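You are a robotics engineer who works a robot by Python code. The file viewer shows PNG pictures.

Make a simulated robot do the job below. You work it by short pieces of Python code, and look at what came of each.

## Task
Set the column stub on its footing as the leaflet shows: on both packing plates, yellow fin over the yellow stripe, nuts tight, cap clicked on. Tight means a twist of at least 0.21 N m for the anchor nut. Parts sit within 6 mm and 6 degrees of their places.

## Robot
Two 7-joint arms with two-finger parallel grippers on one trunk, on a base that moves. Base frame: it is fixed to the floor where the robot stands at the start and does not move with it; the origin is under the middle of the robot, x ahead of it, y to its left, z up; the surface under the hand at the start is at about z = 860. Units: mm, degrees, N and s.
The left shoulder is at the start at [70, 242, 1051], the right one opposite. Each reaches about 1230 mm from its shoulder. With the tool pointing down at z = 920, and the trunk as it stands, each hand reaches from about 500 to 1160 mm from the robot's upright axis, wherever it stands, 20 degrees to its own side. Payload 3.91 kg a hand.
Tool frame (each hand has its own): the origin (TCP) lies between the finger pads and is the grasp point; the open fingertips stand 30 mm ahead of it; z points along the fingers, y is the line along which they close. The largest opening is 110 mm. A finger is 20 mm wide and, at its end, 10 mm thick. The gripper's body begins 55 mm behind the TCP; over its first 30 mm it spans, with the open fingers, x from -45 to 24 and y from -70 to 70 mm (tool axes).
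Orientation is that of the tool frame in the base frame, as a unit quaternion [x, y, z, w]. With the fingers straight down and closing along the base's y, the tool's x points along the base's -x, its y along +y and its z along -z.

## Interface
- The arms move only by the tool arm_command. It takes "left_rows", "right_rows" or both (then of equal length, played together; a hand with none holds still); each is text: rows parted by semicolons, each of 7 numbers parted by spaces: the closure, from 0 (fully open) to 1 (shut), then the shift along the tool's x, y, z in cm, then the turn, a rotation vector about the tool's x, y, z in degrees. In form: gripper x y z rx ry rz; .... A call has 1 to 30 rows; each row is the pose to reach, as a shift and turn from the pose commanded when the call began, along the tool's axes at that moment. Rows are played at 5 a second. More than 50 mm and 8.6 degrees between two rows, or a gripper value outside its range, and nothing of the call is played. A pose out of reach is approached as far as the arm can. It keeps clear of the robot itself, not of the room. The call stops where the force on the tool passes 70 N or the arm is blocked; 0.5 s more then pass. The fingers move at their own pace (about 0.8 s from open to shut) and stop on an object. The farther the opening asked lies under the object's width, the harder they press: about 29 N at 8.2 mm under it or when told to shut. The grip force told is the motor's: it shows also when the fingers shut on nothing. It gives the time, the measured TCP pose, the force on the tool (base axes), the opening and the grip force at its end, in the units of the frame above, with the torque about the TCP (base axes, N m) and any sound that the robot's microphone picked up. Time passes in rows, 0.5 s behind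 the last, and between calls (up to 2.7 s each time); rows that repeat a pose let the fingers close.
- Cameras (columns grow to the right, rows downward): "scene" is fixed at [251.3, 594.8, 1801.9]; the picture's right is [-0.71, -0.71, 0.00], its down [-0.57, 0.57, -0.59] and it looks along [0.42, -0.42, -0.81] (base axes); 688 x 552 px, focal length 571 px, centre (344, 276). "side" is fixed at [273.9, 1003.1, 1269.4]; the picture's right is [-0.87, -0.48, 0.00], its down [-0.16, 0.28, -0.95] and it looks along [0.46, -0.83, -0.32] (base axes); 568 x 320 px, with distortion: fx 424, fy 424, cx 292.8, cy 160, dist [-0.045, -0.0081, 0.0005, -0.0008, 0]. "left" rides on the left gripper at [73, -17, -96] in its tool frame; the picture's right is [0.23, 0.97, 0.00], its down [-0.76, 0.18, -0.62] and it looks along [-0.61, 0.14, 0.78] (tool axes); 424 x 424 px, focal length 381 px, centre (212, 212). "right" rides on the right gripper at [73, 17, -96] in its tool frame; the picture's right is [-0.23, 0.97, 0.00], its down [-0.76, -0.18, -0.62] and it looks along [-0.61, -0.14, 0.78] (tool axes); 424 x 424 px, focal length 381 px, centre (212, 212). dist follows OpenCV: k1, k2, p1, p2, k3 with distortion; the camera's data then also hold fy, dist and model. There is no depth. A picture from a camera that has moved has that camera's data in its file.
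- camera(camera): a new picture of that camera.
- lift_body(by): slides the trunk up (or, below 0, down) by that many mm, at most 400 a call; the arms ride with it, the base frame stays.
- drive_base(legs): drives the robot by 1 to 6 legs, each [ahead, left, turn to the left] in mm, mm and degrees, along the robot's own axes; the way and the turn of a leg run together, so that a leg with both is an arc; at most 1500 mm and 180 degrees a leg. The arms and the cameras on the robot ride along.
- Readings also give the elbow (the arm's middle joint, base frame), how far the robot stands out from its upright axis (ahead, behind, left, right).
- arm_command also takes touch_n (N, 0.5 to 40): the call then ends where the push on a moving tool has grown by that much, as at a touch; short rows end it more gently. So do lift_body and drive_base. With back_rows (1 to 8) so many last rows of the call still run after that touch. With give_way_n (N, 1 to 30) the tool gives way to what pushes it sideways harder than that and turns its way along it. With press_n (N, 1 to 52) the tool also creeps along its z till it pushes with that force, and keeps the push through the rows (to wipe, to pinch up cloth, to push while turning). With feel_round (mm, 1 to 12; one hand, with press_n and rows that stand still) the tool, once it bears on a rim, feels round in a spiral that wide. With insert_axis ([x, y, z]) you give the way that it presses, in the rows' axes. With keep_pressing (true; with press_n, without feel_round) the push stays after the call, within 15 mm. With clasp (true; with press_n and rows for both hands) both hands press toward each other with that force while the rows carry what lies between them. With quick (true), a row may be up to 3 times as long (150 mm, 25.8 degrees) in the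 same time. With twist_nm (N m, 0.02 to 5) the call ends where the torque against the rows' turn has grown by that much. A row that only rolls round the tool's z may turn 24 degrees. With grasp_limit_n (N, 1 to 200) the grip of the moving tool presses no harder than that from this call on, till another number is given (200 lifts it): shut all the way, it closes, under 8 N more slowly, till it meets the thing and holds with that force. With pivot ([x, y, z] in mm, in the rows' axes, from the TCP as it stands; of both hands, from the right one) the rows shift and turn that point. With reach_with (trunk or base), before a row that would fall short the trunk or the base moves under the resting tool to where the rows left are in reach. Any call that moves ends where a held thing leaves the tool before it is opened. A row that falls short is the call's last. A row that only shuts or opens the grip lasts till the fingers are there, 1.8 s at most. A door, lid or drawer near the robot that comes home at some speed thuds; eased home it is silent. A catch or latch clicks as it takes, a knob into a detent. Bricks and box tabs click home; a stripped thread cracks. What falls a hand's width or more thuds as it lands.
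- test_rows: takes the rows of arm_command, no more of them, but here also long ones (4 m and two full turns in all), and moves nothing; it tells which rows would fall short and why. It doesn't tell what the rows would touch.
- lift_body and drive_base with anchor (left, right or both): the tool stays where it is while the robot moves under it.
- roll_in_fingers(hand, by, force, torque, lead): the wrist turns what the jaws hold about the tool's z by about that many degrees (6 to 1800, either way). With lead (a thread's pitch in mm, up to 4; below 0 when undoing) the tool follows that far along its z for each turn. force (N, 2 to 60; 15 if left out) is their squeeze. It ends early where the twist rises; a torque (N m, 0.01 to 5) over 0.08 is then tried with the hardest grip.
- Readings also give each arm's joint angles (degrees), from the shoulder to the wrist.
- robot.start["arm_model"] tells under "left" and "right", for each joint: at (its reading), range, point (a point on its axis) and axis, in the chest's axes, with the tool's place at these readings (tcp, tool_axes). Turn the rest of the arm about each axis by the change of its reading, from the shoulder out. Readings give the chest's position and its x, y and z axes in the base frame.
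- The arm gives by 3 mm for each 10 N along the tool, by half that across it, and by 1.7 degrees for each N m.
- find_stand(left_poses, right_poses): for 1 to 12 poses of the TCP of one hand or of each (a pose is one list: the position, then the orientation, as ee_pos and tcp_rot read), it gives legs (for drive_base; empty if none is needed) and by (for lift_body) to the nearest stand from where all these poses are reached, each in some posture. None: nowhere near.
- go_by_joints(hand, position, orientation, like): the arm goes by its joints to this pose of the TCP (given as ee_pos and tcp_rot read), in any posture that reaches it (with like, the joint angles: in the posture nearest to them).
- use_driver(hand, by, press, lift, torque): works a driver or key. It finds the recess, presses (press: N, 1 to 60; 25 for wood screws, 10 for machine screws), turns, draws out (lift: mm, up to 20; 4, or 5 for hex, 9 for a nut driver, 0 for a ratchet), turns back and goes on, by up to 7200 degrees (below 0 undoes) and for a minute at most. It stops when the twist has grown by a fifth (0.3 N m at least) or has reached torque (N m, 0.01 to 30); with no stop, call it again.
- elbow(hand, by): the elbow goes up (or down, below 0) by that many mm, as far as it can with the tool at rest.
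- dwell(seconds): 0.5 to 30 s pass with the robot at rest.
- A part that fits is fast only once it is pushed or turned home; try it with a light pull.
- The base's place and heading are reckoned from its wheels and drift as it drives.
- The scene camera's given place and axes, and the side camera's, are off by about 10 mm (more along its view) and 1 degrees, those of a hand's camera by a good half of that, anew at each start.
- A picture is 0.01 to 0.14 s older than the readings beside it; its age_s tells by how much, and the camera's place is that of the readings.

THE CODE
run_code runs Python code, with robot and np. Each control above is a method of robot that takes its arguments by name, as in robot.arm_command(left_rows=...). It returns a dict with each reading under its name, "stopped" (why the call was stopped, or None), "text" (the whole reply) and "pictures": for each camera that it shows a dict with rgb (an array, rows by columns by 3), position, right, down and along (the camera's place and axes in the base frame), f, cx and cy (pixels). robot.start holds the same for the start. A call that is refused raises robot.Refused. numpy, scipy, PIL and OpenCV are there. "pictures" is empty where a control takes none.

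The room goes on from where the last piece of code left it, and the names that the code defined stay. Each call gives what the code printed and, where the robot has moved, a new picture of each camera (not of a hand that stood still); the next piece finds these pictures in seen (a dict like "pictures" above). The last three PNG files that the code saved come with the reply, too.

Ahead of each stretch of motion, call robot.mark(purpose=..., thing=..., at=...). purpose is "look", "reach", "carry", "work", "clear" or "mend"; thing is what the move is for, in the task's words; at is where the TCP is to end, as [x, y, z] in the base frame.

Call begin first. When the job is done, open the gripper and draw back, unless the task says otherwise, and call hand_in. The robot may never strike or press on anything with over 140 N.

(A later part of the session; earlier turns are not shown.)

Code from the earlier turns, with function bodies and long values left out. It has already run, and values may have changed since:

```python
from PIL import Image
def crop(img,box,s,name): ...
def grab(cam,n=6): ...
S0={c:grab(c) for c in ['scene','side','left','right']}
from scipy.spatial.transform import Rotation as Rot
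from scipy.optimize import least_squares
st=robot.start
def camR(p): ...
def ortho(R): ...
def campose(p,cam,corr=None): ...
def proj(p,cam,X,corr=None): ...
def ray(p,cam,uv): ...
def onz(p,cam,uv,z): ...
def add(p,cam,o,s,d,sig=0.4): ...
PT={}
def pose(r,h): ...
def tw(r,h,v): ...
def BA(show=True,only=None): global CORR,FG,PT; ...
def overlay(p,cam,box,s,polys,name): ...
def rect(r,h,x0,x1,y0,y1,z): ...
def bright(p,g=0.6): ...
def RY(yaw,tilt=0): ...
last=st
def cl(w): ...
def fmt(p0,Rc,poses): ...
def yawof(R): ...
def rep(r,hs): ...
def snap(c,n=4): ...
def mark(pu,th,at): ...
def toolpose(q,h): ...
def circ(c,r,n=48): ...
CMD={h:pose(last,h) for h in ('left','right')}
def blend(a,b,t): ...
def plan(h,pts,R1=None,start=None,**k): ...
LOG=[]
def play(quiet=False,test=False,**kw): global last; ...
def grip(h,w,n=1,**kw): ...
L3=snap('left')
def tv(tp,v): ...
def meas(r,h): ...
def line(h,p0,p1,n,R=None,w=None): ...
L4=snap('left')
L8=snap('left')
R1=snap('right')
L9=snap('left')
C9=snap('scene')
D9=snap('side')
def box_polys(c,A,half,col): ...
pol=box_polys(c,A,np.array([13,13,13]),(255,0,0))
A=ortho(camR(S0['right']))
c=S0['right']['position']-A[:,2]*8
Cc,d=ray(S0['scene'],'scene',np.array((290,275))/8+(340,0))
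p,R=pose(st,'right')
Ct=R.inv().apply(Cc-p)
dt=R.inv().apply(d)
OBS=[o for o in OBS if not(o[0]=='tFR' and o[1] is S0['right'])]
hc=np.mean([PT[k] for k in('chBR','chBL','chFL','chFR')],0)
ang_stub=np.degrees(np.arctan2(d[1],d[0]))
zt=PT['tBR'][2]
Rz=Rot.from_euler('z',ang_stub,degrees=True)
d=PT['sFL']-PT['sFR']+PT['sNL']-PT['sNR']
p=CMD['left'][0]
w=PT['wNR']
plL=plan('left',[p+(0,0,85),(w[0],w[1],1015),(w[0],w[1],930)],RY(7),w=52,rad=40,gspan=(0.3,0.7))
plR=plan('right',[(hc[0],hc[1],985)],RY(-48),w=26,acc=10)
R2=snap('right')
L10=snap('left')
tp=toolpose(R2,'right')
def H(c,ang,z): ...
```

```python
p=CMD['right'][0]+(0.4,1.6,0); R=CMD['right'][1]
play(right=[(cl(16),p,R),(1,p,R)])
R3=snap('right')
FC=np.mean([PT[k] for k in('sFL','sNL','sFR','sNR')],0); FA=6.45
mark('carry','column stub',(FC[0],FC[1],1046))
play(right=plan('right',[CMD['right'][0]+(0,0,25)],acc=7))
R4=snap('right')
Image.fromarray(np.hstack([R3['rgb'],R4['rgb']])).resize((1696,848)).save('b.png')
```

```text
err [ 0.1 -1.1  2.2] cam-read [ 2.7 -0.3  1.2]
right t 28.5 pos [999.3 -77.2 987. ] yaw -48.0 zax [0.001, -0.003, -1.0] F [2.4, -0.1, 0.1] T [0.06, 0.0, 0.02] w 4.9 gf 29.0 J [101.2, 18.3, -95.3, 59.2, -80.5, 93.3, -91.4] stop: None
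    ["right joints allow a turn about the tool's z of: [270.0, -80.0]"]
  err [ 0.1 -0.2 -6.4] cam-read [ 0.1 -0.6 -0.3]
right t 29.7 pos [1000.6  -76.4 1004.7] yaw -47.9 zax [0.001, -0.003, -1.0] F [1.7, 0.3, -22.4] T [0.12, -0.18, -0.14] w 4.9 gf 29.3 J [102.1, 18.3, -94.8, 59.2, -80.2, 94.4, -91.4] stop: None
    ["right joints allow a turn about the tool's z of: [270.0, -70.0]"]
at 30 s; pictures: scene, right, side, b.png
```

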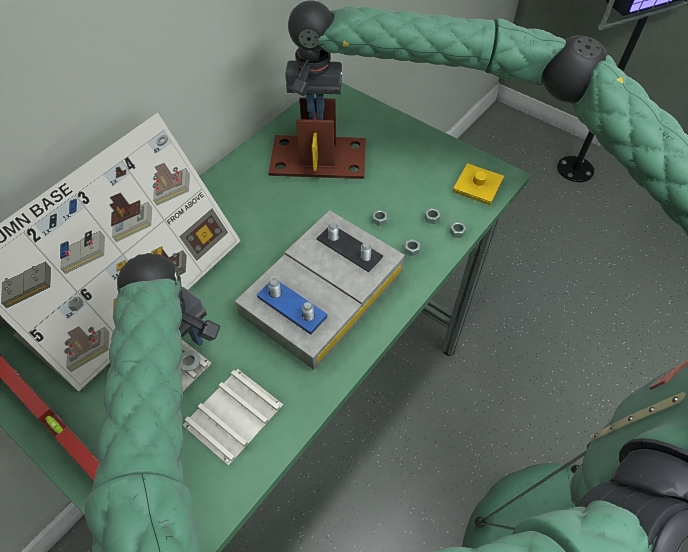

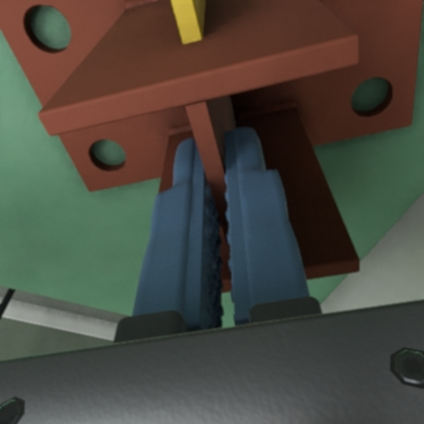

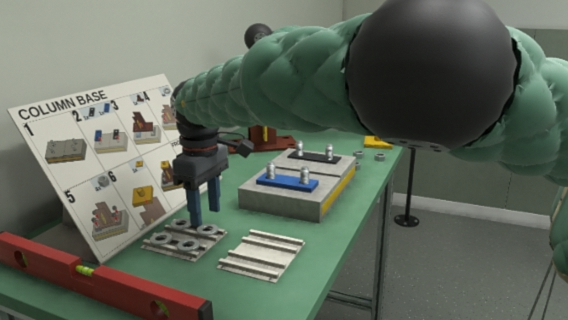

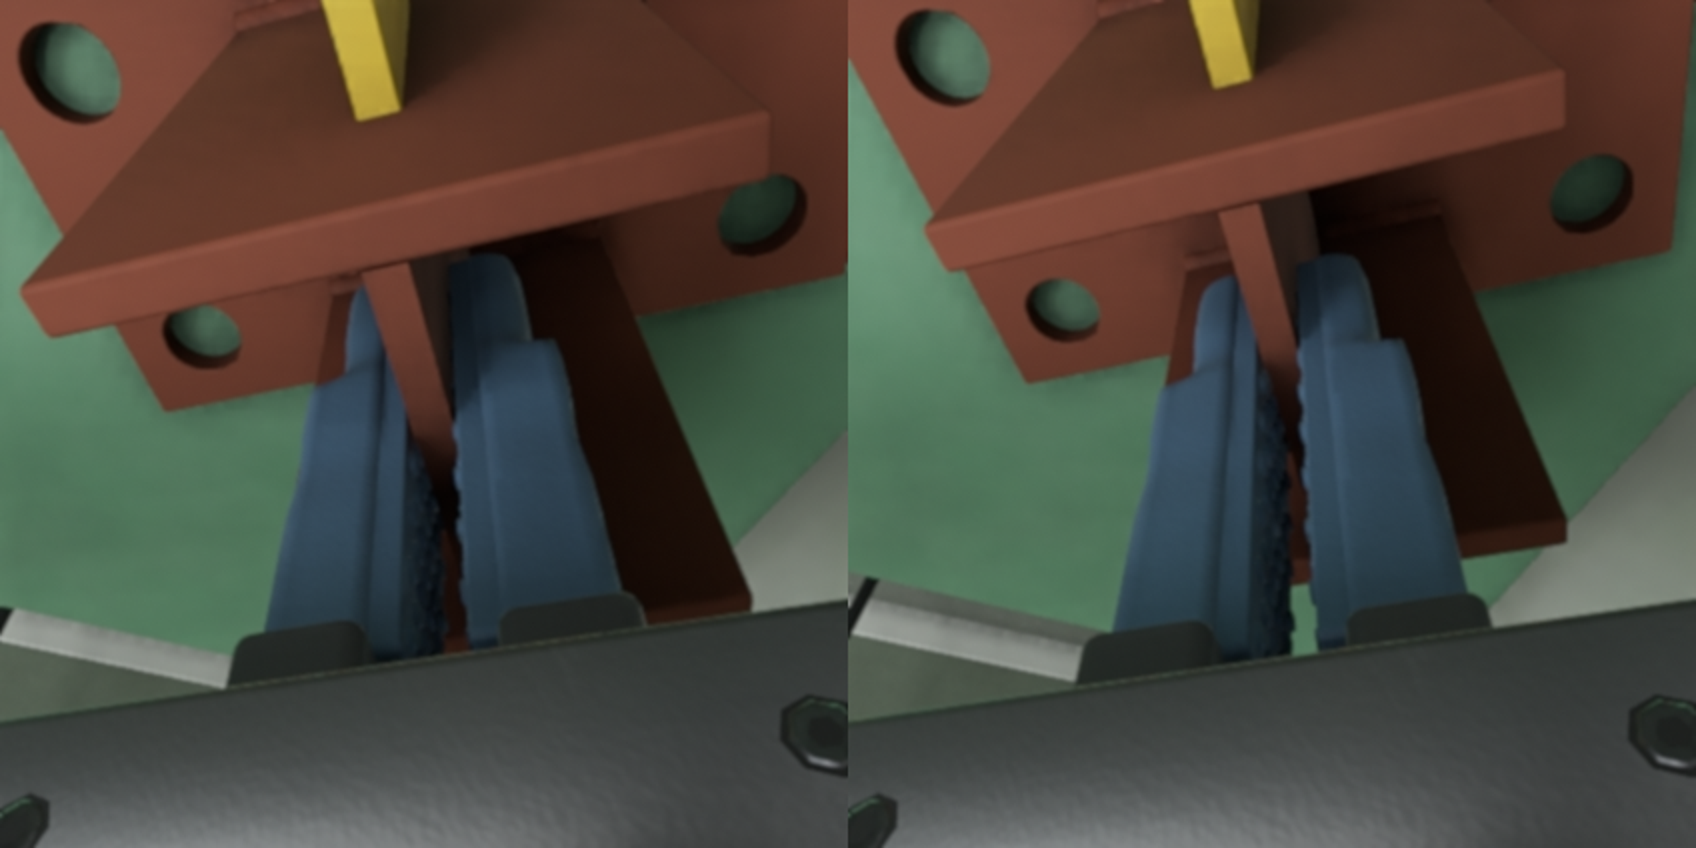

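```python
C10=snap('scene')
dd=np.abs(C10['rgb'].astype(int)-S0['scene']['rgb']).clip(0,85).astype(np.uint8)*3
Image.fromarray(np.hstack([C10['rgb'][60:190,255:380],dd[60:190,255:380]])).resize((1500,780),Image.BICUBIC).save('a.png')
hs=[hc+Rz.apply((a,b,0)) for a in(-85,85) for b in(-40,40)]
overlay(bright(R4),'right',(0,0,424,330),3,[(H(hc,ang_stub,1000),(255,255,0))]+[(circ(h_,11.75),(255,255,0)) for h_ in hs],'b.png')
# fin: intersect rays with its side plane
def onplane(p,cam,uv,P0,n):
    C,d=ray(p,cam,uv); return C+d*np.dot(P0-C,n)/np.dot(d,n)
n=Rz.apply((1,0,0))
for uv in [(920,643),(848,720),(860,847),(948,768)]:
    print(Rz.inv().apply(onplane(S0['right'],'right',np.array(uv)/3.5,hc-3*n,n)-hc))
print(last['text'])
```

```text
[-3.  81.4 31.4]
[-3.  39.5 31. ]
[-3.  38.9 99. ]
[ -3.   83.3 102.4]
time_s: 29.7
left_ee_pos: [774.6, 457.5, 931.7]
left_tcp_rot: [-0.061, 0.998, -0.001, 0.001]
left_force: [0.8, -0.4, 0.5]
left_wrist_torque: [-0.01, -0.01, -0.04]
left_gripper_width: 51.7
left_finger_force: 0.1
left_joint angles: [-48.8, 123.1, 43.0, 100.0, 109.0, -75.8, 38.9]
left_elbow: [324.6, 680.8, 1236.8]
right_ee_pos: [1000.6, -76.4, 1004.7]
right_tcp_rot: [0.406, 0.914, -0.001, 0.001]
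right_force: [1.7, 0.3, -22.4]
right_wrist_torque: [0.12, -0.18, -0.14]
right_gripper_width: 4.9
right_finger_force: 29.3
right_joint angles: [102.1, 18.3, -94.8, 59.2, -80.2, 94.4, -91.4]
right_elbow: [582.4, -380.5, 1154.1]
right joints allow a turn about the tool's z of: [270.0, -70.0]
trunk travel left (down, up): [-495.0, 445.0]
robot x, y, heading: [-0.7, 1.0, -0.1]
stands out: [1057.0, 270.0, 783.0, 462.0]
chest position: [14.1, 3.3, 1049.3]
chest axes: [[0.9999, 0.0, -0.013], [0.0, 1.0, -0.0026], [0.013, 0.0026, 0.9999]]
at 30 s; pictures: a.png, b.png
```

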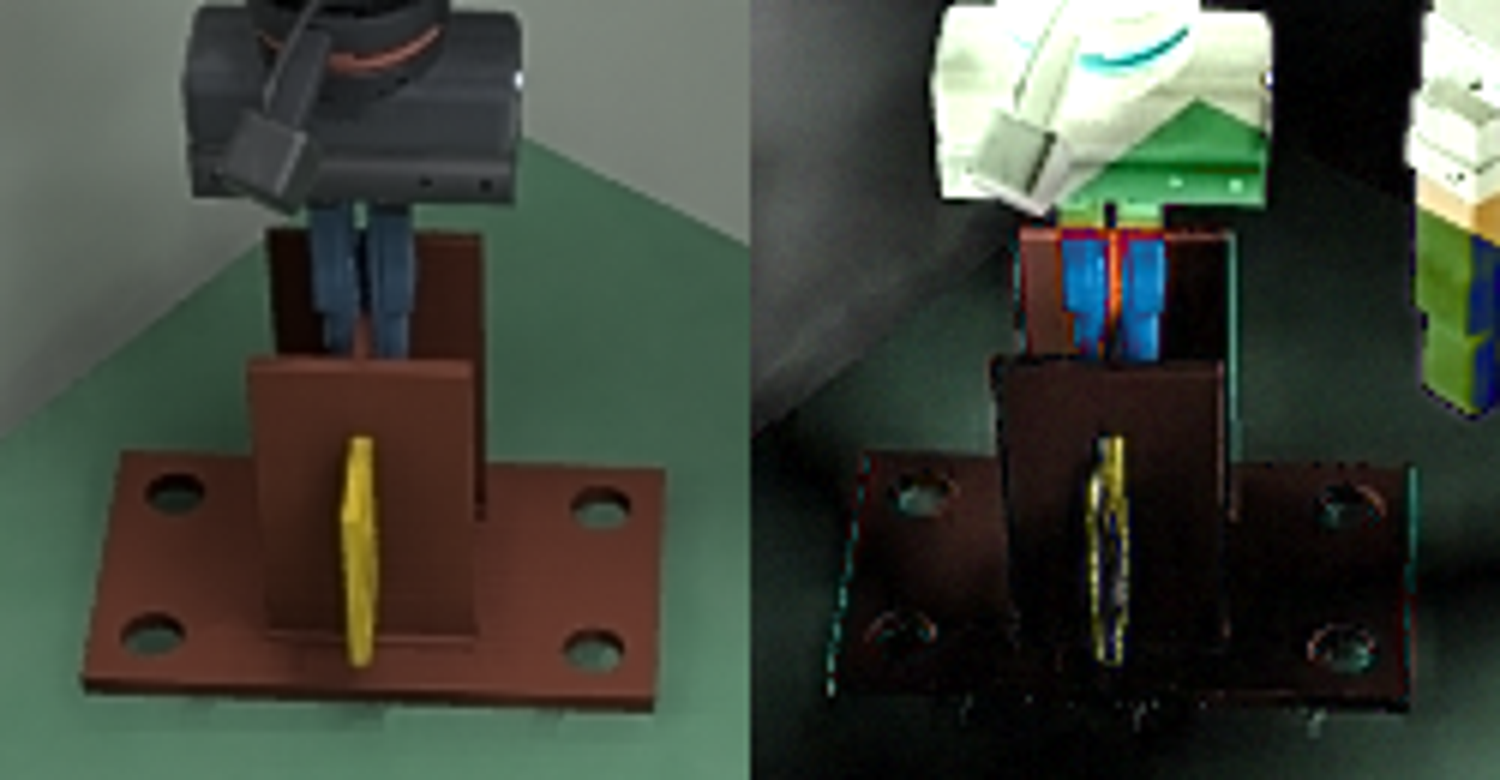

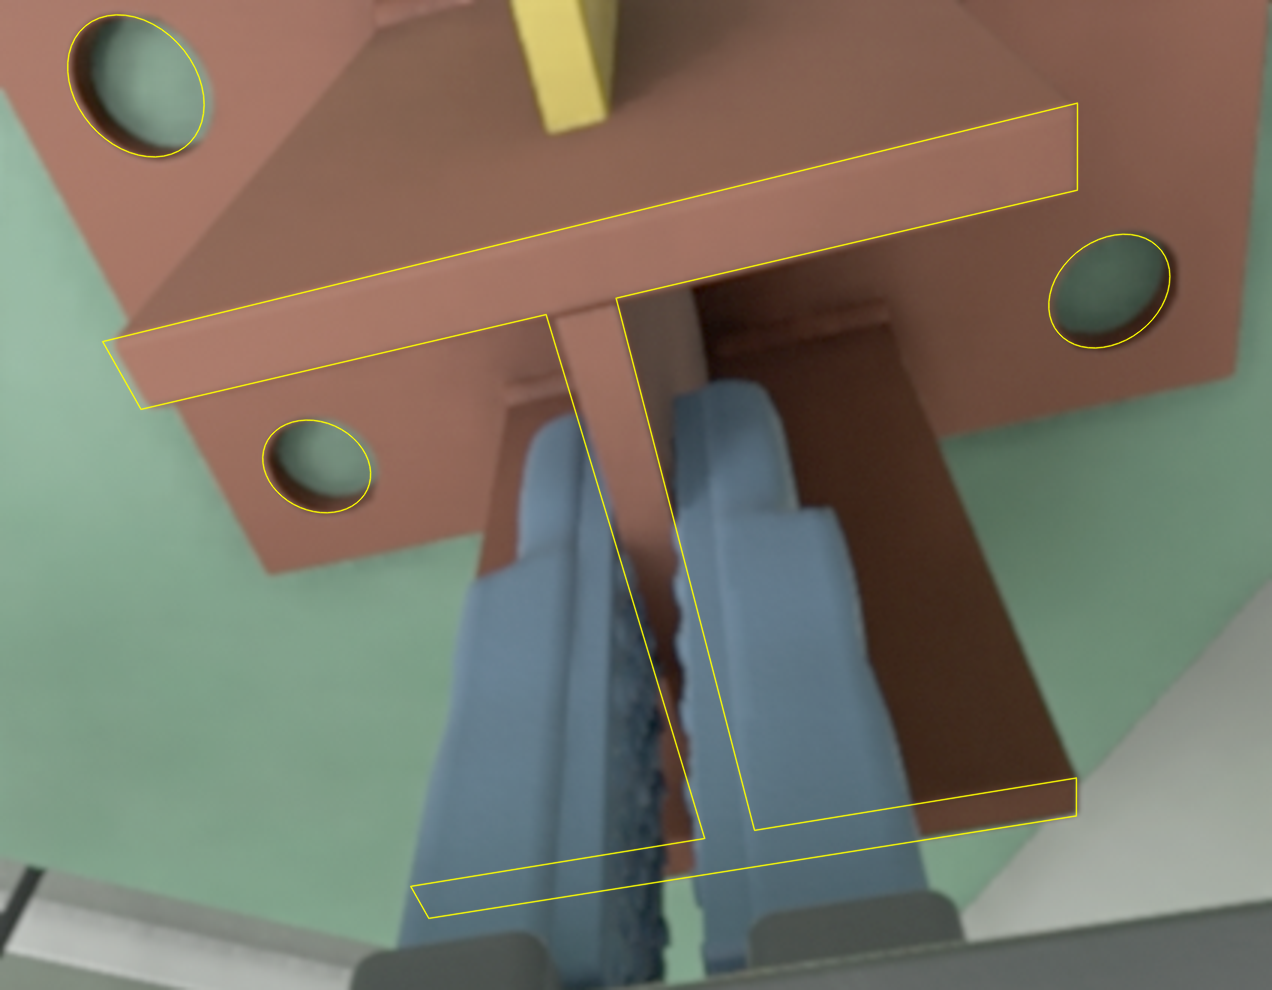

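```python
CMD['right']=LOG[-1][1]
hc2=np.array([hc[0]+0.4,hc[1]+0.4,1000.])   # centre of the column's top
TL,TR=-50,12
def hands(c,yaw):
    Z=Rot.from_euler('z',yaw,degrees=True)
    return (np.array(c)+Z.apply((-36.7,0,-33)),RY(yaw,TL)),(np.array(c)+Z.apply((36.7,0,-26)),RY(yaw,TR))
AM=st['arm_model']
def fk(h,q):
    m=AM[h]; R=Rot.identity(); t=np.zeros(3); pts=[]
    for a,p,ax,qi in zip(m['at'],m['point'],m['axis'],q):
        pts.append(R.apply(p)+t); Ri=Rot.from_rotvec(np.radians(qi-a)*np.array(ax)/np.linalg.norm(ax)); t=t+R.apply(np.array(p)-Ri.apply(p)); R=R*Ri
    Cc=np.array(last['chest position']); CA=Rot.from_matrix(ortho(np.array(last['chest axes']).T))
    return CA.apply(R.apply(m['tcp'])+t)+Cc, CA*R*Rot.from_matrix(ortho(np.array(m['tool_axes']).T)), CA.apply(pts)+Cc
def ik(h,q0,p,R):
    rg=np.array(AM[h]['range']); q0=np.clip(q0,rg[:,0]+.01,rg[:,1]-.01)
    def f(q):
        a,b,_=fk(h,q); return np.r_[a-p,300*(b*R.inv()).as_rotvec(),0.05*(q-q0)]
    s=least_squares(f,q0,bounds=(rg[:,0],rg[:,1])); return s.x,np.abs(s.fun[:6]).max()
gl,gr=hands(hc2,-48)
pre=gl[0]-gl[1].apply((0,0,70))
seqL=[(CMD['left'][0]+(0,0,100),RY(7)),(np.array((850,120,1050.)),RY(-35,-38)),(pre,gl[1]),gl]; seqR=[gr]*4
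for t in np.linspace(0,1,5):
    a,b=hands(hc2+(0,0,115)+t*np.r_[(FC-hc2)[:2],0],-48+t*(FA+48)); seqL.append(a); seqR.append(b)
a,b=hands((FC[0],FC[1],1060),FA); seqL.append(a); seqR.append(b)
play(left=[(0.1,*x) for x in seqL],right=[(0.1,*x) for x in seqR],test=True)
for h,sq in(('left',seqL),('right',seqR)):
    q=np.array(last[h+'_joint angles'])
    for x in sq:
        q,e=ik(h,q,*x); print(h,q,round(e,1),fk(h,q)[2][3])
for uv,z in(((240,241),863),((79,390),863)): print(onz(C10,'scene',uv,z))
def tri(*obs):
    A=np.zeros((3,3)); b=np.zeros(3)
    for p,c,uv in obs:
        C,d=ray(p,c,uv); M=np.eye(3)-np.outer(d,d); A+=M; b+=M@C
    return np.linalg.solve(A,b)
print(tri((C10,'scene',(157.5,113)),(S0['side'],'side',(164,73.5))))
```

```text
10 left hand would fall short: row 3, 4, 5, 6 (row 3: joint 1, 2 at its end (1 is at the shoulder); short by 47.0 mm and 4.0 degrees; another posture of the arm reaches the last pose; with reach_with the robot looks for a place from which the rows are in reach)
left [-44.2 124.5  45.3  96.2 113.4 -83.1  36.5] 0.0 [ 325.2  672.8 1265.6]
left [-54.9 139.4  60.2 104.4  96.6 -43.9  28.4] 0.0 [ 441.5  569.3 1281.1]
left [-66.  147.   65.7  94.6  96.9 -27.2  15.5] 22.9 [ 514.6  508.3 1225.5]
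left [-66.  147.   62.   95.6  94.1 -21.2  18. ] 66.7 [ 515.   509.2 1223.3]
left [-66.  147.   71.8  91.9  99.5 -31.   12.7] 54.1 [ 513.9  507.1 1229.2]
left [-63.7 147.   71.5  98.5  79.8 -41.   42.2] 0.0 [ 506.2  507.2 1246.8]
left [-60.  140.4  70.8 112.   66.9 -52.5  64.7] 0.0 [ 463.8  559.9 1256.7]
left [-56.1 135.1  69.7 122.9  62.3 -65.4  80.2] 0.0 [ 423.   599.4 1264.6]
left [-52.1 130.5  68.5 131.9  62.4 -78.3  92.3] 0.0 [ 383.5  631.  1269.6]
left [-56.1 130.7  66.  133.7  56.1 -77.7  96.2] 0.0 [ 399.4  630.3 1246.9]
right [  97.2   15.5  -91.2   45.6  -73.9   97.4 -100.5] 0.0 [ 603.5 -351.6 1112.5]
right [  97.2   15.5  -91.2   45.6  -73.9   97.5 -100.5] 0.0 [ 603.6 -351.6 1112.5]
right [  97.2   15.5  -91.2   45.6  -73.9   97.5 -100.5] 0.0 [ 603.6 -351.6 1112.5]
right [  97.2   15.5  -91.2   45.6  -73.9   97.5 -100.5] 0.0 [ 603.6 -351.6 1112.5]
right [ 103.3   12.1  -90.    38.3  -72.3  104.6 -102.5] 0.0 [ 599.1 -320.  1170.1]
right [ 103.4   14.4  -88.4   53.5  -70.7  104.4 -102.9] 0.0 [ 595.2 -341.7 1171.2]
right [ 103.5   13.6  -86.9   63.7  -69.4  104.6 -105.3] 0.0 [ 596.1 -334.1 1172.9]
right [ 103.5   10.7  -85.5   70.9  -68.3  104.8 -108.6] 0.0 [ 599.6 -307.3 1175.4]
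right [ 103.7    6.2  -84.1   75.8  -67.5  105.1 -112.6] 0.0 [ 602.3 -264.5 1178.8]
right [ 100.8    7.   -85.9   78.3  -69.7  102.1 -112.3] 0.0 [ 608.1 -271.8 1150.2]
[934.  212.8 863. ]
[873.3 626.1 863. ]
[1077.9  235.9 1126.6]
at 30 s; pictures: scene, side
```

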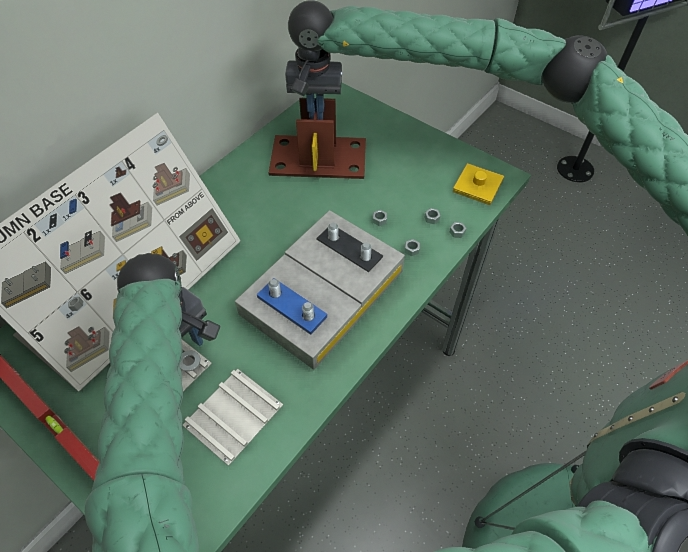

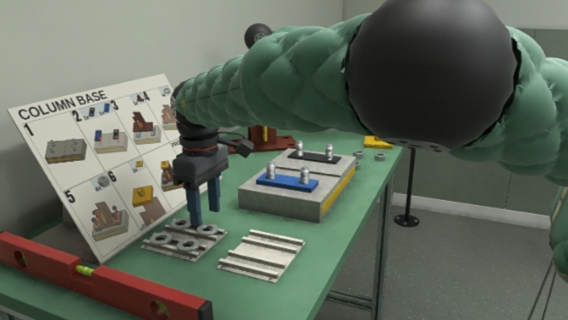

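```python
def ik2(h,q0,p,R,ez=None):
    rg=np.array(AM[h]['range']); q0=np.clip(q0,rg[:,0]+.01,rg[:,1]-.01)
    def f(q):
        a,b,pts=fk(h,q); return np.r_[a-p,300*(b*R.inv()).as_rotvec(),0.002*(q-q0),0 if ez is None else 0.1*(pts[3][2]-ez)]
    s=least_squares(f,q0,bounds=(rg[:,0],rg[:,1])); return s.x,np.abs(s.fun[:6]).max()
q0=np.array(last['left_joint angles'])
for startp in [(740,470,1080),(640,520,1130)]:
  qs,e=ik('left',q0,np.array(startp,float),RY(7)); print('start',qs,e)
  for ez in (1180,1260):
    endp=gl[0]-gl[1].apply((0,0,170))
    qe,e=ik2('left',np.array([115,15,-110,80,90,-30,18.]),endp,gl[1],ez); print(' end',endp,qe,e,fk('left',qe)[2][3])
    for t in np.linspace(0,1,7):
        a,b,pts=fk('left',qs+(qe-qs)*t); print('   ',a,pts[3],pts[5])
q=qe
for x in seqL[2:]:
    q,e=ik('left',q,*x); print(q,round(e,1),fk('left',q)[2][3])
```

```text
start [-38.9 121.6  45.6  98.6 114.  -88.2  36.8] 0.005046866706696056
 end [ 889.    47.1 1076.3] [108.2  39.7 -98.4  98.5  92.6 -42.1  14.9] 1.5738354136374255e-05 [ 496.4  559.  1180. ]
    [ 740.  470. 1080.] [ 289.9  688.9 1270.7] [ 740.   470.1 1269.9]
    [ 684.3  642.2 1070.3] [ 155.3  752.5 1215.2] [ 645.6  660.2 1255.3]
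    [672.1 699.  986.6] [ 106.2  781.7 1094.9] [ 601.7  746.  1156.6]
    [741.4 620.3 912. ] [162.6 773.2 982.9] [ 651.9  700.4 1059.2]
    [840.4 437.1 917.9] [292.1 728.9 947.5] [ 747.2  544.2 1044. ]
    [893.2 219.1 992.5] [ 426.8  654.6 1019.5] [ 803.3  337.6 1110.6]
    [ 889.    47.1 1076.3] [ 496.4  559.  1180. ] [ 791.7  155.3 1198.4]
 end [ 889.    47.1 1076.3] [ 119.9   36.9 -114.7   98.5  102.6  -31.9   12.7] 2.441186827684129e-05 [ 477.5  540.  1260. ]
    [ 740.  470. 1080.] [ 289.9  688.9 1270.7] [ 740.   470.1 1269.9]
    [ 682.1  645.4 1063.4] [ 149.   754.4 1212.1] [ 641.1  670.1 1247.2]
    [677.4 688.9 970.3] [ 105.7  782.4 1085. ] [ 602.7  749.2 1134.2]
    [758.4 583.4 899.9] [178.  769.7 977.2] [ 667.1  680.4 1035.3]
    [853.4 378.3 920.1] [319.1 719.4 964.8] [ 764.6  501.8 1033.8]
    [890.5 167.9 996.7] [ 444.5  639.4 1071.5] [ 807.7  296.9 1108.7]
    [ 889.    47.1 1076.3] [ 477.5  540.  1260. ] [ 791.7  155.3 1198.4]
start [-29.  110.1  47.  106.3 111.5 -99.8  37.8] 0.013198565165112086
 end [ 889.    47.1 1076.3] [108.2  39.7 -98.4  98.5  92.6 -42.1  14.9] 1.5738354136374255e-05 [ 496.4  559.  1180. ]
    [ 640.  520. 1130.] [ 201.7  740.9 1221.6] [ 640.1  520.1 1319.9]
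    [ 625.5  623.4 1076.8] [ 120.7  775.3 1138.3] [ 591.   655.4 1260.8]
    [660.5 633.6 994.5] [ 121.3  782.1 1029. ] [ 597.   699.4 1160.9]
    [746.7 540.2 943. ] [201.4 760.2 950. ] [ 666.7  635.7 1086.3]
    [835.5 371.4 956.6] [326.  711.9 945.3] [ 751.6  486.8 1082. ]
    [ 881.2  185.2 1014.1] [ 441.1  642.6 1028.5] [ 796.1  305.7 1133.8]
    [ 889.    47.1 1076.3] [ 496.4  559.  1180. ] [ 791.7  155.3 1198.4]
 end [ 889.    47.1 1076.3] [ 119.9   36.9 -114.7   98.5  102.6  -31.9   12.7] 2.441186827684129e-05 [ 477.5  540.  1260. ]
    [ 640.  520. 1130.] [ 201.7  740.9 1221.6] [ 640.1  520.1 1319.9]
    [ 626.3  620.7 1069. ] [ 117.9  776.2 1133.8] [ 590.6  660.8 1251.2]
    [669.8 614.6 981.8] [ 126.5  781.2 1020.7] [ 604.7  695.  1141. ]
    [762.3 495.7 937.3] [221.  755.  949.7] [ 684.6  608.7 1068.7]
    [843.  309.3 961.1] [353.1 701.1 968.4] [ 766.9  440.6 1075.3]
    [ 875.5  134.1 1016.4] [ 456.8  626.8 1083.3] [ 798.8  264.4 1131.3]
    [ 889.    47.1 1076.3] [ 477.5  540.  1260. ] [ 791.7  155.3 1198.4]
[ 114.1   29.1 -115.6   90.6  100.5  -27.7   13.5] 0.0 [ 529.8  476.2 1232.4]
[ 109.6   23.7 -115.5   83.8  100.3  -25.8   12.3] 0.0 [ 561.7  428.7 1202.8]
[ 113.9   24.1 -110.    81.3  107.   -34.3    7.5] 0.0 [ 546.8  431.2 1241.4]
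[ 120.6   31.6 -114.3   98.4   82.3  -37.    43.2] 0.0 [ 497.2  496.6 1277.8]
[ 124.6   38.1 -115.1  111.9   68.1  -48.6   66.8] 0.0 [ 453.6  549.5 1288.7]
[ 129.    43.3 -116.4  122.9   63.3  -61.6   82.4] 0.0 [ 411.4  588.9 1297.5]
[ 133.6   47.8 -118.   131.9   63.5  -74.4   94.3] 0.0 [ 370.4  620.6 1303.2]
[ 129.5   47.5 -120.3  133.7   57.   -74.    98.7] 0.0 [ 389.9  618.9 1281.3]
at 30 s; pictures: none, as the robot has not moved
```

```python
TL,TR=-42,15
gl,gr=hands(hc2,-48); pre=gl[0]-gl[1].apply((0,0,80))
seqL=[(np.array((850,120,1050.)),RY(-35,-30)),(pre,gl[1]),gl]; seqR=[gr]*3
for t in np.linspace(0,1,4):
    a,b=hands(hc2+(0,0,115)+t*np.r_[(FC-hc2)[:2],0],-48+t*(FA+48)); seqL.append(a); seqR.append(b)
a,b=hands((FC[0],FC[1],1060),FA); seqL.append(a); seqR.append(b)
seqL+=[(np.array((827,526,902.)),RY(7)),(np.array((767,99,990.)),RY(-50)),(np.array((688,91,960.)),RY(-50)),(np.array((669,259,960.)),RY(30)),(np.array((669,259,960.)),RY(70))]
seqR+=[(np.array((625,-127,895.)),RY(-60)),(np.array((688,91,975.)),RY(-110)),(np.array((669,259,1100.)),RY(-200)),(np.array((669,259,975.)),RY(-293))]
for turn in (-11,):
    Z=Rot.from_euler('z',-turn,degrees=True)
    for h,sq in(('left',seqL),('right',seqR)):
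        q=np.array(last[h+'_joint angles'])
        for x in sq:
            q,e=ik(h,q,Z.apply(x[0]),Z*x[1]); print(turn,h,q,round(e,1),Z.inv().apply(fk(h,q)[2][3]))
print(robot.find_stand(left_poses=[list(gl[0])+list(gl[1].as_quat())],right_poses=[list(gr[0])+list(gr[1].as_quat())])['text'])
```

```text
-11 left [-48.1 127.6  54.1 107.8  99.4 -54.7  27.1] 0.0 [ 473.4  572.3 1268.8]
-11 left [-60.7 138.2  61.2  95.2 100.9 -38.9  14.5] 0.0 [ 558.4  480.9 1240.1]
-11 left [-66.  143.6  60.5  89.3  99.7 -34.9  14.6] 0.0 [ 593.   432.2 1215.7]
-11 left [-61.1 143.7  65.   86.4 106.4 -43.2  10.2] 0.0 [ 577.2  433.4 1254. ]
-11 left [-52.2 134.1  60.  107.   84.4 -49.   46.7] 0.0 [ 513.2  519.4 1278.8]
-11 left [-44.9 126.2  57.6 122.5  74.3 -63.4  71.4] 0.0 [ 454.8  584.1 1278.5]
-11 left [-37.9 119.   55.6 134.6  72.9 -80.   88.6] 0.0 [ 400.4  635.4 1264.3]
-11 left [-42.  118.7  53.1 136.7  66.6 -78.2  92.6] 0.0 [ 413.9  634.9 1246.5]
-11 left [-53.1 104.2  50.1  93.2  98.2 -85.4  32.1] 0.0 [ 360.3  703.6 1126.8]
-11 left [-58.  131.8  63.3 108.2 109.1 -81.9  14.8] 0.0 [ 524.2  532.7 1238.6]
-11 left [-57.3 129.4  62.4 119.3 106.9 -79.2  23.2] 0.0 [ 511.4  551.9 1233. ]
-11 left [-49.7 110.5  56.  123.6 103.1 -86.2  90.6] 0.0 [ 392.6  675.7 1174.2]
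-11 left [-48.1 110.8  54.1 123.6 103.5 -85.5 130.4] 0.0 [ 391.5  674.6 1180.2]
-11 right [  96.5   -9.9  -89.7   15.   -74.2  102.5 -115.8] 0.3 [ 566.9 -225.2 1106.5]
-11 right [  96.5  -10.4  -89.7   14.1  -74.3  102.6 -116.3] 0.0 [ 566.7 -221.1 1106.4]
-11 right [  96.5  -10.4  -89.7   14.1  -74.3  102.6 -116.3] 0.0 [ 566.7 -221.1 1106.4]
-11 right [ 103.   -12.9  -88.7    8.2  -73.3  108.1 -117.8] 11.5 [ 555.2 -195.8 1164.4]
-11 right [ 102.9   -4.1  -86.    40.2  -70.1  107.7 -112.2] 0.0 [ 556.7 -278.9 1168.8]
-11 right [ 102.9   -4.3  -84.    55.7  -68.4  107.9 -114.4] 0.0 [ 556.4 -276.6 1170.6]
-11 right [ 103.3   -8.7  -82.1   64.6  -67.4  108.4 -119. ] 0.0 [ 555.9 -234.9 1173.8]
-11 right [ 100.2   -7.9  -84.2   67.2  -69.4  105.4 -118.6] 0.0 [ 562.2 -243.6 1144.5]
-11 right [ 93.3  32.1 -89.2 116.6 -86.7  91.  -46.5] 0.0 [ 448.1 -595.2 1074.3]
-11 right [100.    7.5 -88.3  95.9 -80.1  91.9   7.6] 0.0 [ 545.3 -388.2 1141.7]
-11 right [115.8  -9.7 -91.3  78.2 -64.3  89.8  96.5] 0.0 [ 520.1 -218.6 1275.5]
-11 right [ 136.3  -19.9 -124.9   83.1  -30.1   59.2  172. ] 0.1 [ 423.9 -113.  1393.1]
legs: [[225.0, 0.0, 0.0]]
by: 0.0
at 30 s; pictures: scene, side
```

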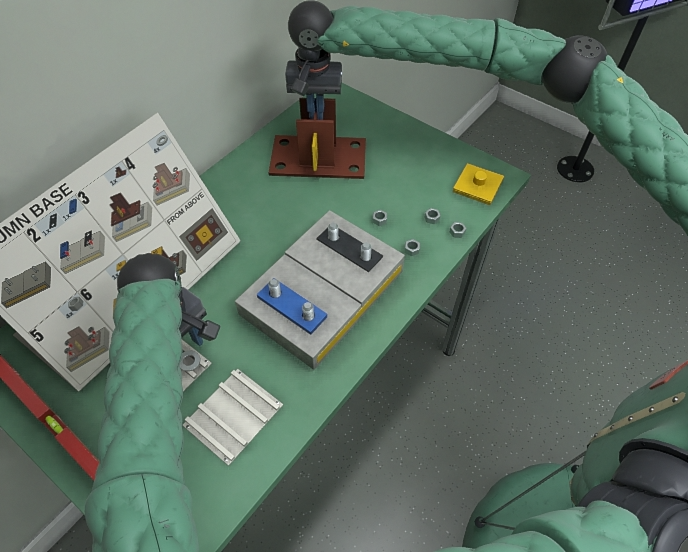

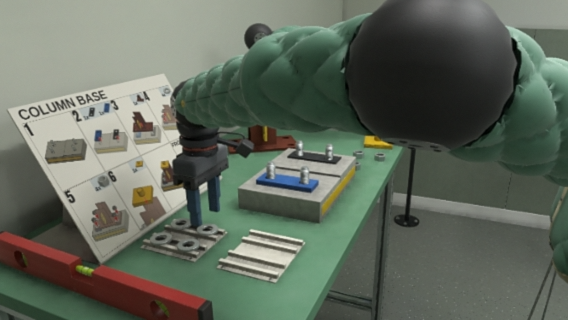

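```python
seqL2=seqL[:8]+[(np.array((827,526,902.)),RY(7)),(np.array((688,91,960.)),RY(-50)),(np.array((669,259,975.)),RY(30)),(np.array((669,259,975.)),RY(115)),(np.array((747,268,975.)),RY(115))]
seqR2=seqR[2:8]+[(np.array((625,-127,895.)),RY(-60)),(np.array((688,91,975.)),RY(-110)),(np.array((669,259,1100.)),RY(-200)),(np.array((669,259,975.)),RY(-250)),(np.array((747,268,975.)),RY(-250))]
for bx,by,turn in ((40,-120,0),(20,-120,-3)):
    Z=Rot.from_euler('z',-turn,degrees=True); B=np.array([bx,by,0])
    for h,sq in(('left',seqL2),('right',seqR2)):
        q=np.array(last[h+'_joint angles'])
        for x in sq:
            q,e=ik(h,q,Z.apply(x[0]-B),Z*x[1]); print((bx,by,turn),h,q,round(e,1),Z.inv().apply(fk(h,q)[2][3])+B)
```

```text
(40, -120, 0) left [-50.9 129.3  57.5 107.1 104.2 -53.6  16.2] 0.0 [ 414.5  521.  1264. ]
(40, -120, 0) left [-63.2 139.9  65.3  96.4 106.7 -39.4   3.9] 0.0 [ 513.1  444.4 1230.5]
(40, -120, 0) left [-66.  146.3  61.3  91.3 107.4 -33.5   3.6] 0.0 [ 552.   395.  1221.7]
(40, -120, 0) left [-61.1 146.2  65.9  88.4 113.4 -42.    0.6] 0.0 [ 534.9  394.4 1260.7]
(40, -120, 0) left [-50.8 136.3  58.7 108.1  91.4 -43.3  36.7] 0.0 [ 449.7  472.8 1294.3]
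(40, -120, 0) left [-43.1 126.8  55.5 123.   77.9 -55.6  62.3] 0.0 [ 371.3  536.6 1288.8]
(40, -120, 0) left [-35.7 117.5  53.  134.4  73.8 -71.6  78.3] 0.0 [ 296.7  588.2 1260.2]
(40, -120, 0) left [-39.8 117.   50.6 136.5  66.9 -69.8  82.3] 0.0 [ 309.3  590.8 1242.4]
(40, -120, 0) left [-58.9 113.6  51.8  84.8 102.8 -81.8  20.5] 0.0 [ 336.9  606.1 1155.1]
(40, -120, 0) left [-56.9 129.9  62.4 120.5 107.1 -78.7  13.7] 0.0 [ 438.4  516.  1237.1]
(40, -120, 0) left [-48.5 113.1  55.2 120.6 104.9 -85.8  78.3] 0.0 [ 310.9  607.7 1192.2]
(40, -120, 0) left [-44.  114.5  49.6 120.6 106.2 -83.4 162.7] 0.0 [ 308.   602.7 1211.9]
(40, -120, 0) left [-48.4 120.4  50.6 110.1 107.7 -81.3 157.1] 0.0 [ 356.1  574.2 1229.1]
(40, -120, 0) right [ 96.7  10.8 -89.6  50.1 -71.2  95.7 -91.1] 0.0 [ 651.  -428.1 1109.5]
(40, -120, 0) right [102.8   8.  -87.8  43.7 -68.9 102.7 -92.2] 0.0 [ 643.8 -401.5 1167.9]
(40, -120, 0) right [102.8   6.8 -86.   56.5 -67.3 103.4 -96. ] 0.0 [ 644.3 -390.  1169.3]
(40, -120, 0) right [ 103.     1.9  -84.3   63.8  -66.2  104.5 -101.6] 0.0 [ 644.  -344.  1171.9]
(40, -120, 0) right [ 103.5   -5.7  -82.8   66.9  -65.7  105.7 -108.8] 0.0 [ 635.7 -272.6 1175.7]
(40, -120, 0) right [ 100.4   -4.9  -84.8   69.6  -67.7  102.7 -108.5] 0.0 [ 643.1 -279.9 1146.7]
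(40, -120, 0) right [ 95.1  33.  -90.9 123.1 -85.7  89.3 -30. ] 0.0 [ 588.4 -626.2 1088.3]
(40, -120, 0) right [101.6   8.7 -89.9  98.  -78.7  90.3  19.4] 0.0 [ 646.  -407.7 1155.3]
(40, -120, 0) right [116.5  -9.7 -93.2  75.9 -63.1  89.2 104.7] 0.0 [ 589.8 -235.1 1280.5]
(40, -120, 0) right [ 115.9  -10.9 -104.9   80.9  -61.2   76.1  154.9] 0.0 [ 593.3 -225.1 1267.2]
(40, -120, 0) right [ 112.8  -13.2 -106.    69.   -61.5   79.5  146.4] 0.0 [ 599.  -204.4 1238.7]
(20, -120, -3) left [-50.  126.6  56.  106.  103.9 -54.5  15.4] 0.0 [ 410.8  518.2 1256. ]
(20, -120, -3) left [-62.7 137.3  64.2  95.2 107.3 -39.9   2.6] 0.0 [ 507.7  439.9 1226.3]
(20, -120, -3) left [-66.  143.4  60.8  90.1 107.9 -34.2   2.2] 0.0 [ 546.5  391.5 1215.6]
(20, -120, -3) left [-60.9 143.6  65.   87.2 113.5 -42.7  -0.5] 0.0 [ 530.3  390.2 1255.1]
(20, -120, -3) left [-50.6 133.4  58.  107.1  91.2 -44.4  35.5] 0.0 [ 446.5  472.  1283.2]
(20, -120, -3) left [-43.  123.7  55.  122.   77.5 -57.2  60.8] 0.0 [ 369.7  537.8 1272.3]
(20, -120, -3) left [-35.7 114.1  52.9 133.5  73.  -73.8  76.6] 0.0 [ 297.8  590.2 1237.3]
(20, -120, -3) left [-39.7 113.4  50.4 135.6  66.4 -71.7  80.3] 0.0 [ 307.3  593.  1219.6]
(20, -120, -3) left [-57.9 111.1  51.2  83.3 102.  -82.8  19.8] 0.0 [ 335.2  600.8 1147.2]
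(20, -120, -3) left [-56.2 126.9  61.1 119.6 106.6 -79.7  13. ] 0.0 [ 432.6  514.2 1228.8]
(20, -120, -3) left [-48.3 109.9  55.3 119.5 103.8 -87.8  78. ] 0.0 [ 308.4  606.1 1175.3]
(20, -120, -3) left [-44.6 110.9  50.7 119.5 104.7 -86.1 162.6] 0.0 [ 306.2  603.2 1189.3]
(20, -120, -3) left [-48.8 117.   51.5 109.  106.2 -83.6 157. ] 0.0 [ 353.6  574.3 1210.2]
(20, -120, -3) right [ 96.5   2.6 -89.3  38.6 -72.   97.5 -97.1] 0.0 [ 622.1 -381.8 1108.2]
(20, -120, -3) right [102.8  -1.6 -87.8  29.3 -70.4 104.8 -99.9] 0.0 [ 612.  -342.  1167.6]
(20, -120, -3) right [ 102.8   -0.1  -85.8   47.3  -68.6  104.9 -101.2] 0.0 [ 612.1 -356.5 1168.9]
(20, -120, -3) right [ 103.    -3.8  -84.1   56.3  -67.4  105.8 -106.3] 0.0 [ 609.8 -321.3 1171.2]
(20, -120, -3) right [ 103.6  -10.6  -82.6   60.5  -66.9  107.  -113.3] 0.0 [ 599.6 -257.7 1174.8]
(20, -120, -3) right [ 100.4   -9.7  -84.6   63.3  -68.8  103.9 -112.8] 0.0 [ 607.4 -266.  1145.6]
(20, -120, -3) right [ 94.6  29.2 -90.4 119.  -86.   89.7 -33.3] 0.0 [ 559.5 -623.3 1085.3]
(20, -120, -3) right [101.    4.9 -89.3  93.6 -79.3  90.9  15.8] 0.0 [ 614.8 -404.  1150. ]
(20, -120, -3) right [115.3 -13.5 -91.9  71.1 -64.5  90.8 101.3] 0.0 [ 560.5 -229.1 1267.4]
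(20, -120, -3) right [ 114.   -14.2 -103.1   76.2  -62.7   78.4  151.9] 0.0 [ 567.1 -223.8 1248.6]
(20, -120, -3) right [ 111.   -17.3 -104.2   63.1  -63.    81.8  142.9] 0.0 [ 569.5 -196.8 1219.5]
at 30 s; pictures: none, as the robot has not moved
```

```python
mark('mend','column stub',gr[0])
grip('right',110,quiet=True)
p=CMD['left'][0]
plL=plan('left',[p+(0,0,70),(780,400,1060)],RY(-10,-15),w=106,gspan=(0.3,1),rspan=(0.2,1))
plR=plan('right',[gr[0]],gr[1],acc=8)
play(left=plL,right=plR,test=True)
play(left=plL,right=plR)
R5=snap('right')
r=robot.drive_base(legs=[[55,-135,-2]],anchor='right'); last=r; rep(r,['left','right']); print(r['robot x, y, heading'])
for h in CMD: CMD[h]=meas(r,h)
R6=snap('right'); L11=snap('left')
overlay(bright(R6),'right',(0,0,424,330),3,[(H(hc2,ang_stub,1000),(255,255,0))]+[(circ(h_+(0.4,0.4,0),11.75),(255,255,0)) for h_ in hs],'a.png')
overlay(L11,'left',(0,0,424,330),3,[(circ(PT[k],6.2),(0,255,0)) for k in ('sNL','sFL')]+[([PT[k] for k in('fFL','fNL','fNR','fFR')],(255,0,0))],'b.png')
```

```text
7 every row is in reach
  err [ 2.1 -1.  -1. ] cam-read [ 0.2 -0.4  0.3]
  err [ 0.7 -0.2  3.5] cam-read [-0.1 -0.5 -0.6]
left t 33.3 pos [ 782.   399.2 1058.8] yaw -9.9 zax [0.255, -0.044, -0.966] F [-0.5, -0.4, 0.3] T [-0.02, 0.0, 0.0] w 105.5 gf 0.1 J [-42.0, 123.2, 49.2, 104.1, 106.1, -72.4, 28.7] stop: None
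right t 33.3 pos [1026.  -104.2  977.8] yaw -47.8 zax [-0.174, 0.19, -0.966] F [-0.6, 0.6, -0.3] T [-0.01, 0.0, 0.01] w 109.3 gf 0.0 J [97.2, 15.9, -90.1, 45.1, -71.9, 98.7, -101.0] stop: None
    ["left joints allow a turn about the tool's z of: [200.0, -160.0]", "right joints allow a turn about the tool's z of: [280.0, -70.0]"]
left t 36.9 pos [ 847.7  238.4 1059.1] yaw -11.8 zax [0.252, -0.05, -0.966] F [-0.6, 0.3, -0.1] T [-0.01, 0.04, -0.01] w 105.5 gf 0.1 J [-42.0, 123.4, 49.1, 104.0, 106.1, -72.6, 28.9] stop: None
right t 36.9 pos [1025.9 -101.1  976.9] yaw -47.8 zax [-0.174, 0.19, -0.966] F [1.9, -0.5, -0.6] T [-0.01, 0.01, -0.01] w 109.3 gf 0.0 J [96.9, 8.6, -88.5, 51.6, -71.5, 95.7, -89.2] stop: None
[54.1, -137.3, -1.8]
at 37 s; pictures: scene, right, left, side, a.png, b.png
```

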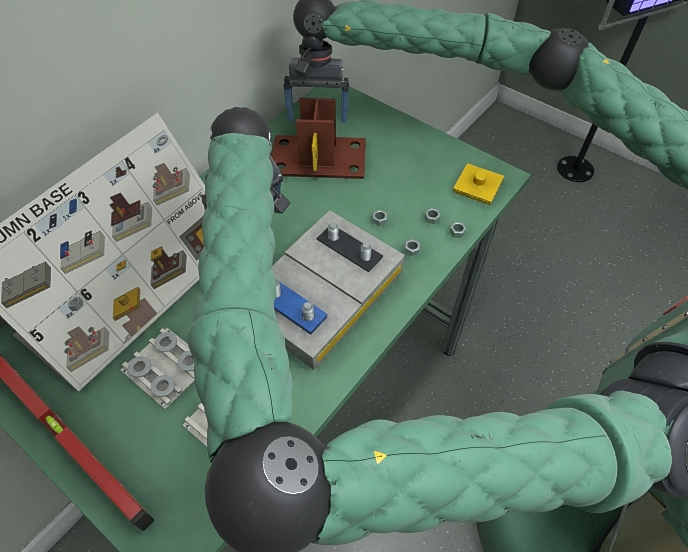

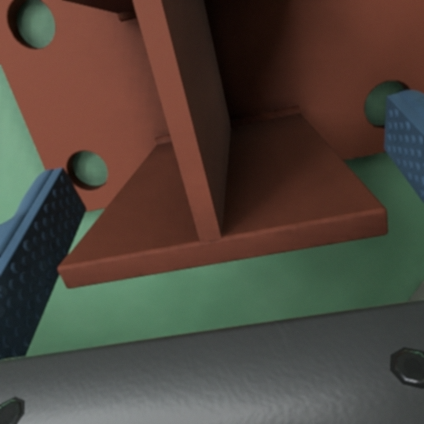

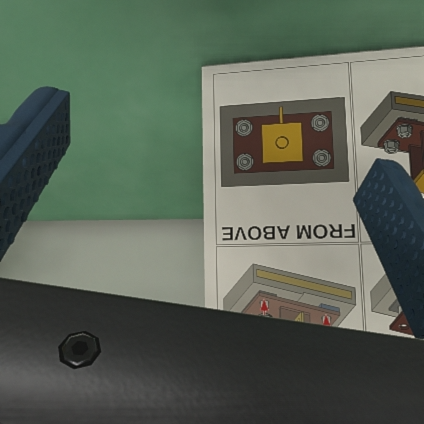

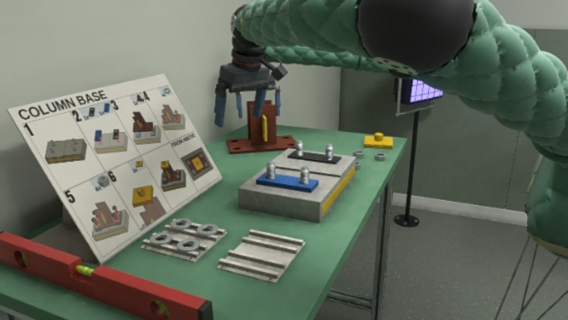

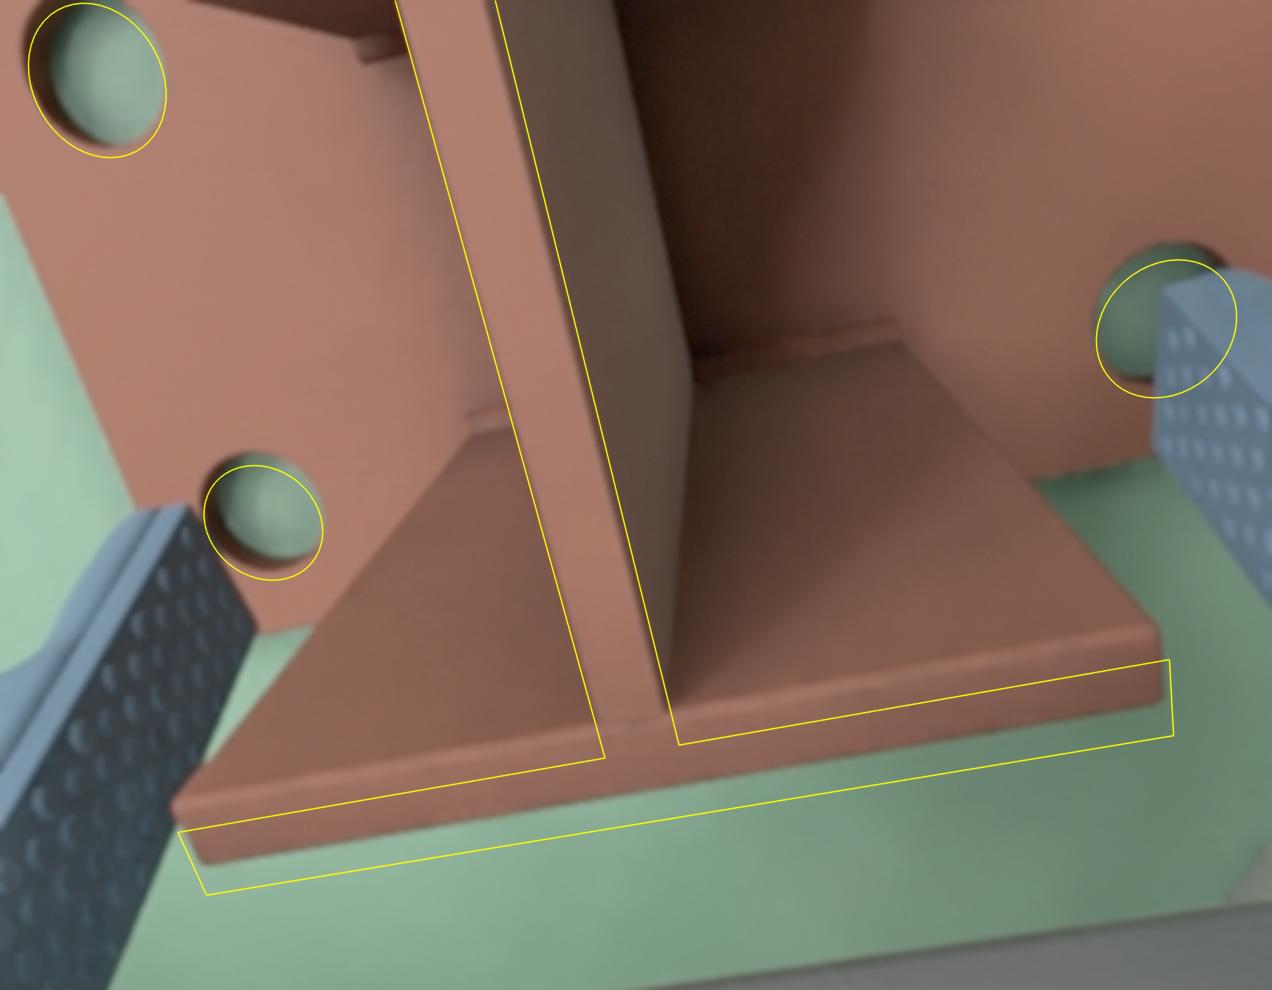

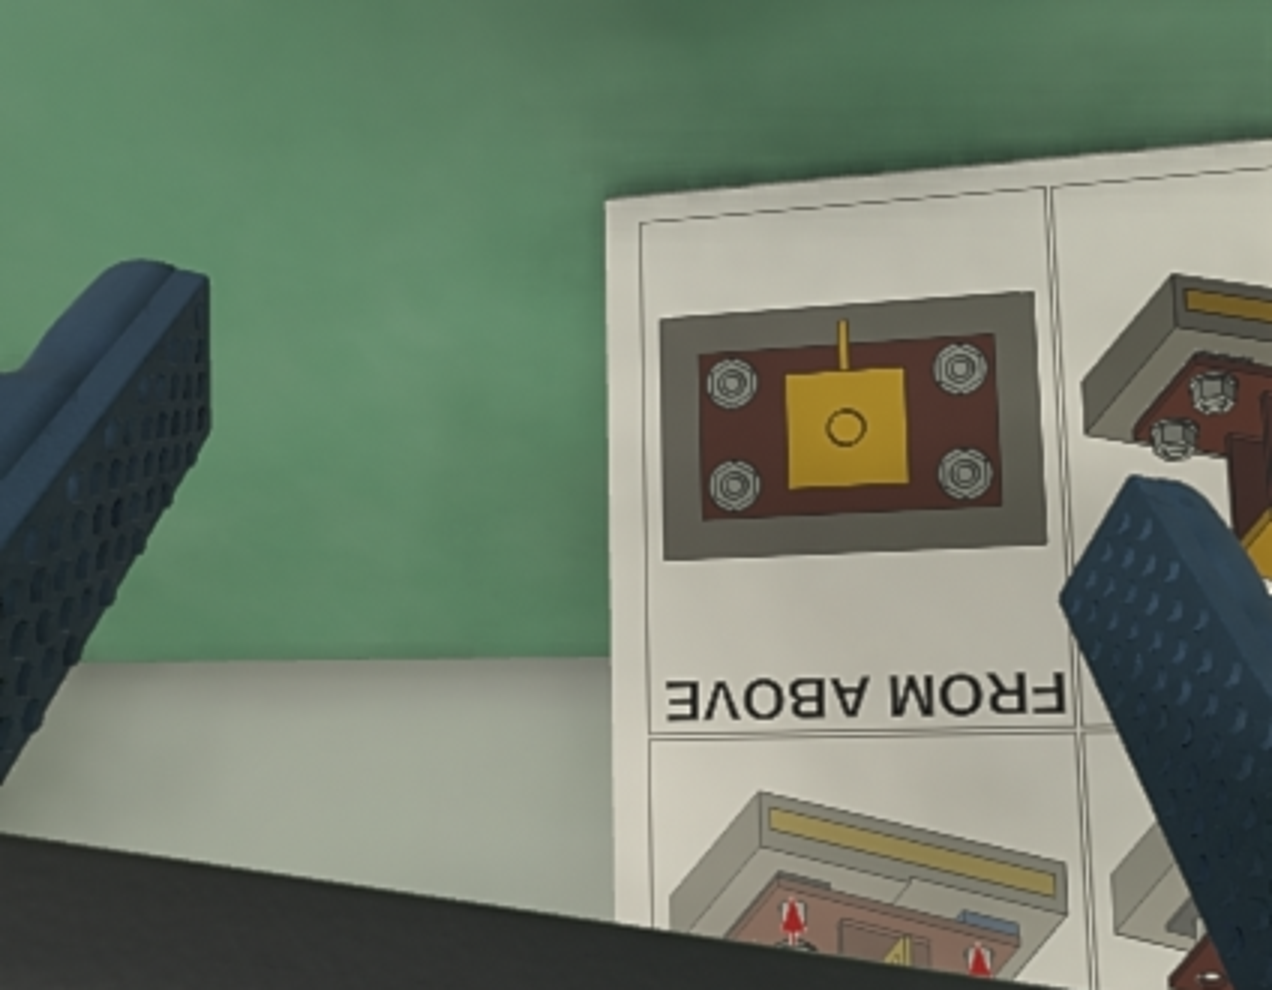

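```python
ds=[]
for uv,loc,z in [((94,68),(-85,40),869.7),((262,510),(-85,-40),869.7),((1163,312),(85,-40),869.7),((204,868),(-40,-40),999.7),((1166,703),(40,-40),999.7)]:
    X=onz(R6,'right',np.array(uv)/3,z); ds.append((X-hc2-Rz.apply((*loc,0)))[:2])
print(np.array(ds)); DR=np.r_[np.mean(ds,0),0]
hc3=hc2+DR
gl,gr=hands(hc3,-48); pre=gl[0]-gl[1].apply((0,0,75))
plL=plan('left',[gl[0]-gl[1].apply((0,0,130)),pre],gl[1],w=108,rspan=(0,0.85))
play(left=plL+[(plL[-1][0],*gl)],test=True)
mark('reach','column stub',gl[0])
play(left=plL)
L12=snap('left')
overlay(bright(L12),'left',(0,0,424,330),3,[(H(hc3,ang_stub,1000),(255,255,0))],'a.png')
```

```text
[[-1.2  1.8]
 [-1.3  2.5]
 [-2.4  2.2]
 [-1.2  2.3]
 [-2.1  1.8]]
11 every row is in reach
  err [0.3 0.7 0.9] cam-read [ 0.3 -0.7  0.8]
left t 39.2 pos [ 941.1   -9.2 1023.2] yaw -48.1 zax [0.444, -0.497, -0.746] F [0.1, -0.6, 0.4] T [0.0, 0.02, 0.02] w 105.5 gf 0.0 J [-57.7, 136.8, 59.0, 100.3, 108.3, -37.0, 4.2] stop: None
    ["left joints allow a turn about the tool's z of: [170.0, -180.0]"]
at 39 s; pictures: scene, left, side, a.png
```

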